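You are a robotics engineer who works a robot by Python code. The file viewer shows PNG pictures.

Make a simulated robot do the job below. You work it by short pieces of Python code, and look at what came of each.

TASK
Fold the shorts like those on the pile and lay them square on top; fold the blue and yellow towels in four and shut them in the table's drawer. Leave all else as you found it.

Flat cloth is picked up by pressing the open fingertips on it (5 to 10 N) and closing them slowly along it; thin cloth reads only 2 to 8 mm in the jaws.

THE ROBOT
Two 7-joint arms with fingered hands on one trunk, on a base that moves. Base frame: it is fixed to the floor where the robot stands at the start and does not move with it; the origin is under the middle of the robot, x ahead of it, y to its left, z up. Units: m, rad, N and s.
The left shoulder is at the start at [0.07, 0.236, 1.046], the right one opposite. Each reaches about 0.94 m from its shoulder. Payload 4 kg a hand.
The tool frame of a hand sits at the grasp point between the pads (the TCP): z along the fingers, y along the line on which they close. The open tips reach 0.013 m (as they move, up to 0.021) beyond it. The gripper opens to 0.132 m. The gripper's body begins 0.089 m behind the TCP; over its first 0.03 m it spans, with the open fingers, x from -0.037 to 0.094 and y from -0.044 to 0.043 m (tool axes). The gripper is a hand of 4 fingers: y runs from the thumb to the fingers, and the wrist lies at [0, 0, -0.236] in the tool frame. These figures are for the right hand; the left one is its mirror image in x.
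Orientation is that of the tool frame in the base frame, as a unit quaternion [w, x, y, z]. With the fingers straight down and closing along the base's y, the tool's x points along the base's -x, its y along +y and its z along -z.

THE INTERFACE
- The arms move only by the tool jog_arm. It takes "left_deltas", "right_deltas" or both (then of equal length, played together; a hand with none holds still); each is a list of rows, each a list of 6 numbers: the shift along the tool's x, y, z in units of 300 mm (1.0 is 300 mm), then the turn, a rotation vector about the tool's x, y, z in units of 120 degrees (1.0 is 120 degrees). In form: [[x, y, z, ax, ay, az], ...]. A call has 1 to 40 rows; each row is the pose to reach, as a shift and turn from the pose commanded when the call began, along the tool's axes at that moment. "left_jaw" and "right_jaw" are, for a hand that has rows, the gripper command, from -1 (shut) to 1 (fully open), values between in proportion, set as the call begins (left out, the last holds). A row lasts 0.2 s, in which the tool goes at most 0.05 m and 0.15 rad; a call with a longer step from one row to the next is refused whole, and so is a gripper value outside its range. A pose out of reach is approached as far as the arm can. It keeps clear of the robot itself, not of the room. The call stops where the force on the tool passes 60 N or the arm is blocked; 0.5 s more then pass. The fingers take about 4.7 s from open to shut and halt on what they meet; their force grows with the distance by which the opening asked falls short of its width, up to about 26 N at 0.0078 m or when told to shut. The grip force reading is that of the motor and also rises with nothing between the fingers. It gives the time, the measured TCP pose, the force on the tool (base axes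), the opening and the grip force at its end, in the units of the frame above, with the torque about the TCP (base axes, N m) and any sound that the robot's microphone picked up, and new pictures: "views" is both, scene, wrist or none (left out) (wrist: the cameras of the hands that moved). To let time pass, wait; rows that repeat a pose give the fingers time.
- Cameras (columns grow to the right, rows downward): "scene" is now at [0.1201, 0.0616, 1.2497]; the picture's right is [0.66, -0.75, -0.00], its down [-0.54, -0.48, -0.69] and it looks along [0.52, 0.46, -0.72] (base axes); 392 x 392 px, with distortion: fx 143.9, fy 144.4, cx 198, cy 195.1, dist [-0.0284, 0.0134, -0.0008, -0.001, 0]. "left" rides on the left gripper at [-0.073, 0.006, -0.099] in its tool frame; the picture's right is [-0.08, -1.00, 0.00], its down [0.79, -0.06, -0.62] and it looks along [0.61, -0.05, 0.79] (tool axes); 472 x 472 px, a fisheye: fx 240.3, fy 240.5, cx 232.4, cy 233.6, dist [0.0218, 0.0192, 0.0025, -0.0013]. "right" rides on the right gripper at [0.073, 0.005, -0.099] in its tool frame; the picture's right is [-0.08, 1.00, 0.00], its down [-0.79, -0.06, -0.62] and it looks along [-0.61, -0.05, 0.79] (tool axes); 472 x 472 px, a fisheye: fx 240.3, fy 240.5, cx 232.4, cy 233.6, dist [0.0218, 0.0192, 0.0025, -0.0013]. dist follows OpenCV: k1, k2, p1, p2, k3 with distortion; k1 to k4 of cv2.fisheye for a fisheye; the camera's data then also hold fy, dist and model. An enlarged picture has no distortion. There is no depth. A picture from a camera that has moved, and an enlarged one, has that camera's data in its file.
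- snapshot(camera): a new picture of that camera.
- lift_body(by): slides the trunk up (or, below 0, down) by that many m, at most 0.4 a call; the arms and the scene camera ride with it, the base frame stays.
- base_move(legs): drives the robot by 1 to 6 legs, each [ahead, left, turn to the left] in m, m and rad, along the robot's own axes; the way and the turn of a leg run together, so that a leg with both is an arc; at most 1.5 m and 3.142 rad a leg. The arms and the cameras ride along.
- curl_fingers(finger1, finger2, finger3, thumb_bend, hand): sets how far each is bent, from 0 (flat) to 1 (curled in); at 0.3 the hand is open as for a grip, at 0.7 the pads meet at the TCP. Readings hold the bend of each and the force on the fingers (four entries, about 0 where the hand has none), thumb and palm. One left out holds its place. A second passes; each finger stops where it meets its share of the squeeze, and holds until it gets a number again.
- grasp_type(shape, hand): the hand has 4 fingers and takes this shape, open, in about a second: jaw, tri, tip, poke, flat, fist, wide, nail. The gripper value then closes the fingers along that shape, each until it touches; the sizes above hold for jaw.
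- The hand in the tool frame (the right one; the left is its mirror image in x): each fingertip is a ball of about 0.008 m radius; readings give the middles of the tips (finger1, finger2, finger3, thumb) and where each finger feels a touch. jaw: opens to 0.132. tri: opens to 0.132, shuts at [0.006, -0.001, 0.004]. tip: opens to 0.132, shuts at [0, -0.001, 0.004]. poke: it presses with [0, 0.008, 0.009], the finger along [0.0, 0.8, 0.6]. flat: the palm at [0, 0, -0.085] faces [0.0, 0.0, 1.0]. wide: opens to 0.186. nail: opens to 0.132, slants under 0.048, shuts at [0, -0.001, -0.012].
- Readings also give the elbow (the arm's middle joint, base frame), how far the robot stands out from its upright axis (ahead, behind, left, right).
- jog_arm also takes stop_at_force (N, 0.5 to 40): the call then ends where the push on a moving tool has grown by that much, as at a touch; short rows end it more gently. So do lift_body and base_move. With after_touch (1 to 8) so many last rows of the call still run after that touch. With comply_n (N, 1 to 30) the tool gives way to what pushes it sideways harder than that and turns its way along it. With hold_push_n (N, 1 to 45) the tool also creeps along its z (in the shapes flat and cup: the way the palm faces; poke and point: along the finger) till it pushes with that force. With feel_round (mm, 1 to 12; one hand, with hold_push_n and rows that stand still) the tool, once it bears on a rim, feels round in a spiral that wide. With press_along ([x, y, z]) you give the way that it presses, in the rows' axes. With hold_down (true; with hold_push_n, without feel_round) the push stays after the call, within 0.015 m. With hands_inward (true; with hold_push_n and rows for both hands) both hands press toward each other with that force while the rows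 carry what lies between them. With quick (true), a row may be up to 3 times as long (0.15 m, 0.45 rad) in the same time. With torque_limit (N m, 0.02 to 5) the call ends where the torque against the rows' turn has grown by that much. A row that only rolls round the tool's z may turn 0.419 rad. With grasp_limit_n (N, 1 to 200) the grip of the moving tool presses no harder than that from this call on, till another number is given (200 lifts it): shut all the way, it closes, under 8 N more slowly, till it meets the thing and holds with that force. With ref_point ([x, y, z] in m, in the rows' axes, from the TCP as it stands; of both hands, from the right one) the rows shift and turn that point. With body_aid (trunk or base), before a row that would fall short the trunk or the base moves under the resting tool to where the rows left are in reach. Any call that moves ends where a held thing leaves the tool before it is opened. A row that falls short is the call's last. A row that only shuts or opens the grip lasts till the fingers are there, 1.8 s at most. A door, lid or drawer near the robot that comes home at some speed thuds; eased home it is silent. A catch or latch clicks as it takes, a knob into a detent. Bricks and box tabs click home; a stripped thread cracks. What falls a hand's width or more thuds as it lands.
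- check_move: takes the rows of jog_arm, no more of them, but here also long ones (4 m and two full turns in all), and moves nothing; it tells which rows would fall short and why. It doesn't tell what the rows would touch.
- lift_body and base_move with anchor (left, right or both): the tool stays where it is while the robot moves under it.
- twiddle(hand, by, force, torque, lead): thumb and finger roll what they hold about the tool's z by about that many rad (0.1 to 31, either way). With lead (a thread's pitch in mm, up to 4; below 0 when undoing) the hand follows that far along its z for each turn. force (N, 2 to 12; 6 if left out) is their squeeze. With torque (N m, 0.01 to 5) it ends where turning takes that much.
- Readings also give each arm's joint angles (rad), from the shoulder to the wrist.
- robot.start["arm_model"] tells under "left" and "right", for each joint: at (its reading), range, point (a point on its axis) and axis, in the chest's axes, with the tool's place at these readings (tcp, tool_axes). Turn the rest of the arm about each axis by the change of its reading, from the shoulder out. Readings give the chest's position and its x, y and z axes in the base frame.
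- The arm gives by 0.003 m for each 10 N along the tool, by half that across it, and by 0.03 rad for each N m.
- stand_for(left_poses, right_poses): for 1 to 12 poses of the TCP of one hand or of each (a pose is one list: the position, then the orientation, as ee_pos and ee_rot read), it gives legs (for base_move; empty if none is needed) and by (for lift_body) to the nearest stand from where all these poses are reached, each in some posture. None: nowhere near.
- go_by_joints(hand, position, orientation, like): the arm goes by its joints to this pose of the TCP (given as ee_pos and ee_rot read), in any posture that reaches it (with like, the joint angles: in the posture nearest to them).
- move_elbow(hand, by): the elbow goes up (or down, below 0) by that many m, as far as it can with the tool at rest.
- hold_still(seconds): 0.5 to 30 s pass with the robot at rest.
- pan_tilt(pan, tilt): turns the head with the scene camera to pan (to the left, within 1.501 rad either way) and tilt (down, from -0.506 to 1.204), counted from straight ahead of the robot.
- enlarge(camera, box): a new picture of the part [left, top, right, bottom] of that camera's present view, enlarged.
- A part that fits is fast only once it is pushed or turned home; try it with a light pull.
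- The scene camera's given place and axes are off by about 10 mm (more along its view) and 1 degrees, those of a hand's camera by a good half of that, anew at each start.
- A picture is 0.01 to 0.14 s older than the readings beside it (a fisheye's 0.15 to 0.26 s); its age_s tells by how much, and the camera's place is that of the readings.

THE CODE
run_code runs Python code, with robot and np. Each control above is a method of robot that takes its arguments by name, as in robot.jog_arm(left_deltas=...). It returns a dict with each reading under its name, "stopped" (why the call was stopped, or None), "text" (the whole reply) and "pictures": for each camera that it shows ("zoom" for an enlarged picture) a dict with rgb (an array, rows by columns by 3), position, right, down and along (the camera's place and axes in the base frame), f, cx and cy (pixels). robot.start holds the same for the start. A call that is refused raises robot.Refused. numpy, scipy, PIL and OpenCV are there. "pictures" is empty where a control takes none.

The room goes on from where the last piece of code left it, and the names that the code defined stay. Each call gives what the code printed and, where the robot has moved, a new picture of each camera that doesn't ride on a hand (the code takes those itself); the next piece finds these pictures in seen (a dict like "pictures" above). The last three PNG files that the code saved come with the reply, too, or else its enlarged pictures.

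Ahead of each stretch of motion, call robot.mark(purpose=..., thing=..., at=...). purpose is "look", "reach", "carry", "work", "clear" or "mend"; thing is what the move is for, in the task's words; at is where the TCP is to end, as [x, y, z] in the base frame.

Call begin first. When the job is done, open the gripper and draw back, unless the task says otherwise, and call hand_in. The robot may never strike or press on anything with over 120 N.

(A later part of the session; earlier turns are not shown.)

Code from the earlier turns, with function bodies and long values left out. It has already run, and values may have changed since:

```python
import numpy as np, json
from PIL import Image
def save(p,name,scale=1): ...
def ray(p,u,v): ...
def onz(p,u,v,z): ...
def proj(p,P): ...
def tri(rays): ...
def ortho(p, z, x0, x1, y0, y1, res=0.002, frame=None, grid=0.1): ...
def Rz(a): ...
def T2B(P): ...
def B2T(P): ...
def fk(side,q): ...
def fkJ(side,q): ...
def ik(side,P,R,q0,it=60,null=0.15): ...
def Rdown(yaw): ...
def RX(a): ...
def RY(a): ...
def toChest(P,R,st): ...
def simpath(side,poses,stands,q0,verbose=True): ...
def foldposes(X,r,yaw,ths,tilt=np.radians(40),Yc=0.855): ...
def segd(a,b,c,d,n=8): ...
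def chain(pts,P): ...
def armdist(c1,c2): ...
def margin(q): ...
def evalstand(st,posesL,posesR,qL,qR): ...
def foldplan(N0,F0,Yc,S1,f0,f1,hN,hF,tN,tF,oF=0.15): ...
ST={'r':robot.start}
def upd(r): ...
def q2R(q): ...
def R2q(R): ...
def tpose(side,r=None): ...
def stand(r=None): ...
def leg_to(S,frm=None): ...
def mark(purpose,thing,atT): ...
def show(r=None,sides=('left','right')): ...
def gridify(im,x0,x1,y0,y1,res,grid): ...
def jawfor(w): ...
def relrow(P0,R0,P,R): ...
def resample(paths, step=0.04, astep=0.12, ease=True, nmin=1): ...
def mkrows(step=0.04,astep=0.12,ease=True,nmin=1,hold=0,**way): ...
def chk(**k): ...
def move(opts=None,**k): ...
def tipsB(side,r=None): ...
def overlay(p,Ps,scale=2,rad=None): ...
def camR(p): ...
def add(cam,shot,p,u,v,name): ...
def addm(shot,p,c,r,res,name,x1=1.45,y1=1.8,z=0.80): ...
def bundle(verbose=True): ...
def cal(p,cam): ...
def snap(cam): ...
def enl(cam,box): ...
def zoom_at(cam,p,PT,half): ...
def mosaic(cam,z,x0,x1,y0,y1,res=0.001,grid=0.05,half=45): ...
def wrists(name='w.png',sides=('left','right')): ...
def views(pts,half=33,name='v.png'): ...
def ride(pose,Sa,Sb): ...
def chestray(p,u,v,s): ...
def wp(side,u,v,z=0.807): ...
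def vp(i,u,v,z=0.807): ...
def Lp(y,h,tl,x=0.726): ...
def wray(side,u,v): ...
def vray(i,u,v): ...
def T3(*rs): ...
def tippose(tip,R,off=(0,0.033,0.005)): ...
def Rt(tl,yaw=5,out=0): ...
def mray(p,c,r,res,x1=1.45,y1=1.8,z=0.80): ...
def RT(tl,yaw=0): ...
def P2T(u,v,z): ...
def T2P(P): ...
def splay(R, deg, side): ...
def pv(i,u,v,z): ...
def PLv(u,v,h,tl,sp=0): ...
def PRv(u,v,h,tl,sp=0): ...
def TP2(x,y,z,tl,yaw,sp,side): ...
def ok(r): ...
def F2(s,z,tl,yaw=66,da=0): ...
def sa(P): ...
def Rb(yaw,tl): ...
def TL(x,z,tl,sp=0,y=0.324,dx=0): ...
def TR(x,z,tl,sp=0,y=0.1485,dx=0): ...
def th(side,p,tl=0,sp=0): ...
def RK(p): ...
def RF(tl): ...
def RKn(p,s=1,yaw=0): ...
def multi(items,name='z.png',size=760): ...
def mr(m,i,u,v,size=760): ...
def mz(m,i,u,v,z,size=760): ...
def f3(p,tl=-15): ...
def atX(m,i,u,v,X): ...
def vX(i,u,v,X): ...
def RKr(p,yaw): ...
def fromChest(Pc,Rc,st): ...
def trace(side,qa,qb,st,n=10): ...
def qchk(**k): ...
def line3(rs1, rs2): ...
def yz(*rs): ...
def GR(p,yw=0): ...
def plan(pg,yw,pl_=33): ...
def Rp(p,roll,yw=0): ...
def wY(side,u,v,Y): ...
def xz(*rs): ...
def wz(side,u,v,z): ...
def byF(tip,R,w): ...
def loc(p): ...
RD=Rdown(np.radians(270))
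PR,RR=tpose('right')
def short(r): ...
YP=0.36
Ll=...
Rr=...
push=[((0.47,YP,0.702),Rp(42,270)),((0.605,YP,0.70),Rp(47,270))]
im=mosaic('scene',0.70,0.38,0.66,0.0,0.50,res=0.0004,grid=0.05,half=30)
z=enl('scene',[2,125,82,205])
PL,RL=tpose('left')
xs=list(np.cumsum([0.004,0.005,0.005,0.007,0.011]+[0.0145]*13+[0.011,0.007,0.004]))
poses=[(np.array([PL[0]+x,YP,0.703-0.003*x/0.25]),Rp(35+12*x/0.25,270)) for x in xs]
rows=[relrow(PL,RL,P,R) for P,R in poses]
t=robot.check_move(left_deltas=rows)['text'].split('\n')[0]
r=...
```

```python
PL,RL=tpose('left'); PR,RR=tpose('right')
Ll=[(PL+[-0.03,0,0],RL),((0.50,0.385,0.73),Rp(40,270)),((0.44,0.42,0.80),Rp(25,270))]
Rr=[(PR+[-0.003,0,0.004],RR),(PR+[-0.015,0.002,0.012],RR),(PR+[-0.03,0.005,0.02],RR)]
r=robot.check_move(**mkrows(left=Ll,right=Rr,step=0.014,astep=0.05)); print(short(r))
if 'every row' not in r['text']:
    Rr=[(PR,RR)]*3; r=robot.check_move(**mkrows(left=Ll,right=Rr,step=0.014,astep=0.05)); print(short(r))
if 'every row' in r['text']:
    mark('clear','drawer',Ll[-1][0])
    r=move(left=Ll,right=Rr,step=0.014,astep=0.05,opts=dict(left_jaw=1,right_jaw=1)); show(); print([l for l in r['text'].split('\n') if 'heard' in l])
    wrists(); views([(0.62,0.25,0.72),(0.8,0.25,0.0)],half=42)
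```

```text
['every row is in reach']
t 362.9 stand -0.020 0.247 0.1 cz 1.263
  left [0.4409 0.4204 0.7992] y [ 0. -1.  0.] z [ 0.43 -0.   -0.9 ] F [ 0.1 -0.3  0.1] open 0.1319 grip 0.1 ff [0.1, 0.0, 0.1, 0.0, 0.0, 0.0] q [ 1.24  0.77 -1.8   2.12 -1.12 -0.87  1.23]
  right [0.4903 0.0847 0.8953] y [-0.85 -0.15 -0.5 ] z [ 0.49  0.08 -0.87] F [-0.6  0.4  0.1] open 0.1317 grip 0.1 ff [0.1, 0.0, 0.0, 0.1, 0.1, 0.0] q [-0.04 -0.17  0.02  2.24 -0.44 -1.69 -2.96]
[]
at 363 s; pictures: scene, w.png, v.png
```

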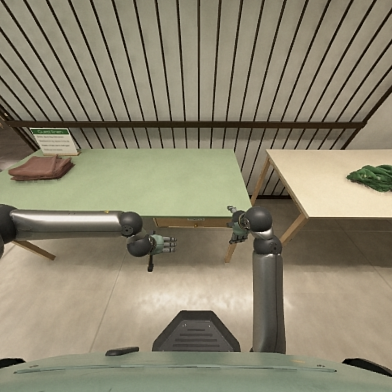

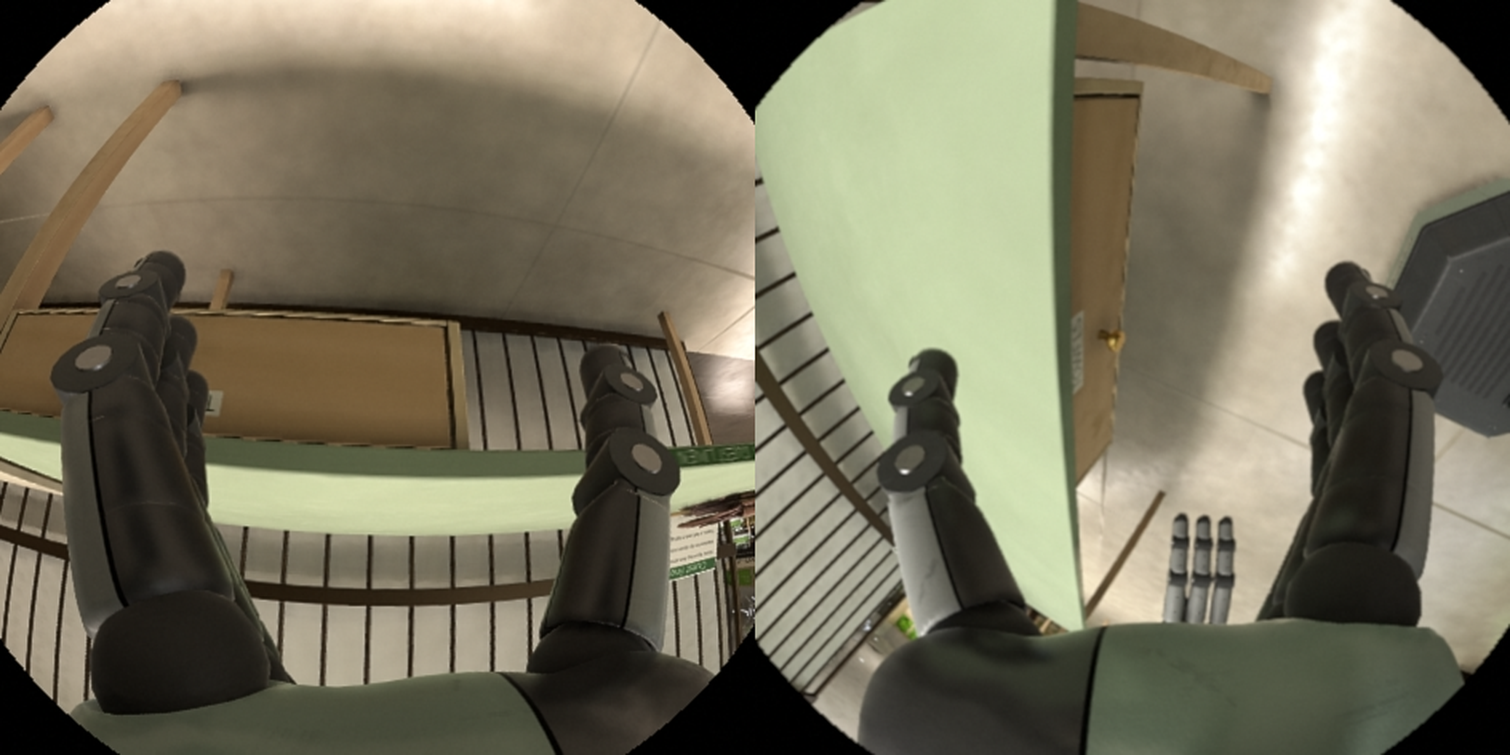

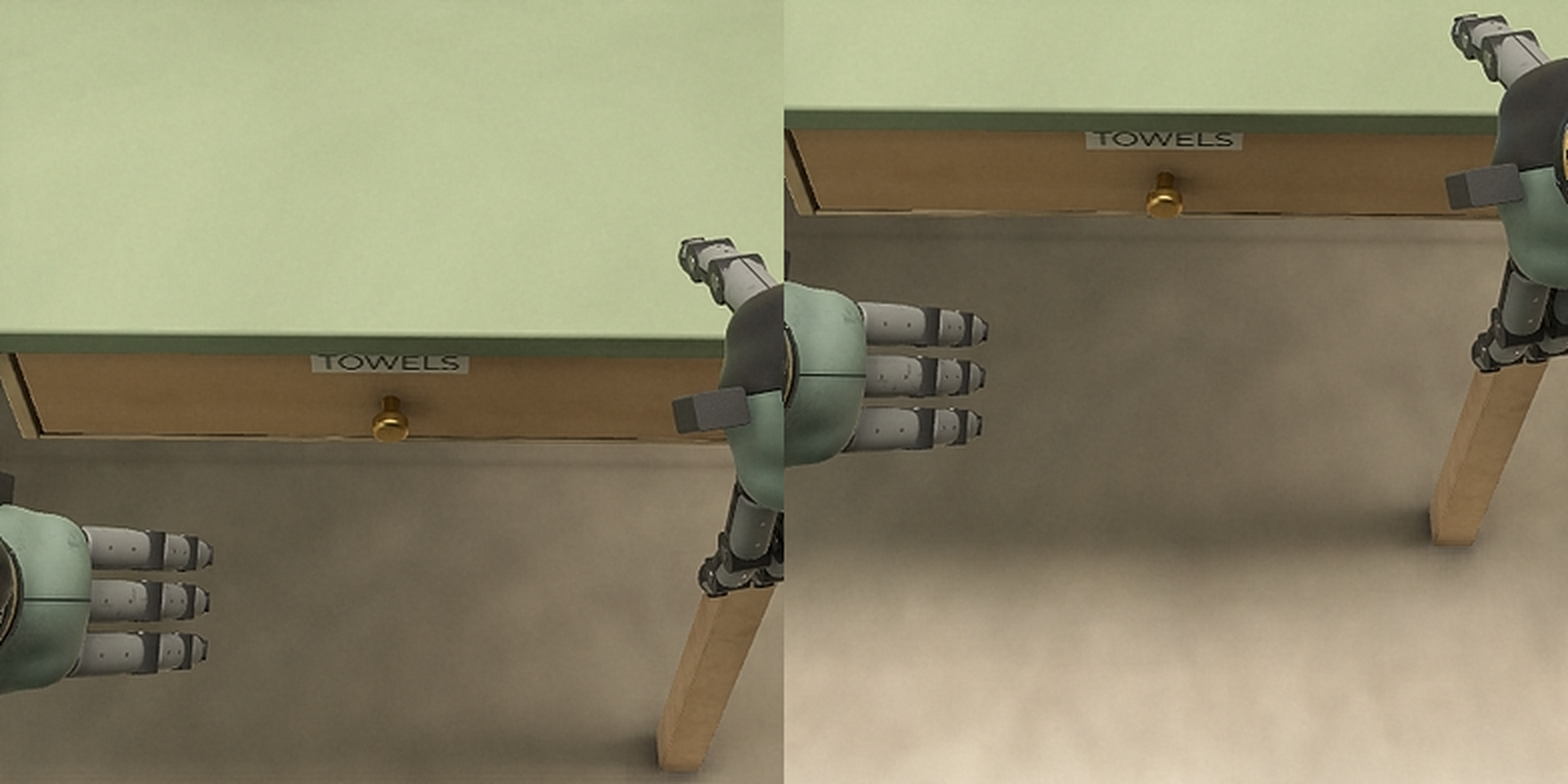

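```python
print('head at z .708:',vp(0,391,427,0.708),' (was 0.602, 0.253)  root',vp(0,392,402,0.707),'(was 0.622)  table edge',vp(0,391,334,0.803))
```

```text
head at z .708: [0.601 0.253 0.708]  (was 0.602, 0.253)  root [0.62  0.252 0.707] (was 0.622)  table edge [0.605 0.252 0.803]
at 363 s; pictures: none, as the robot has not moved
```

Request:
hand_in()

```text
Handed in.
```

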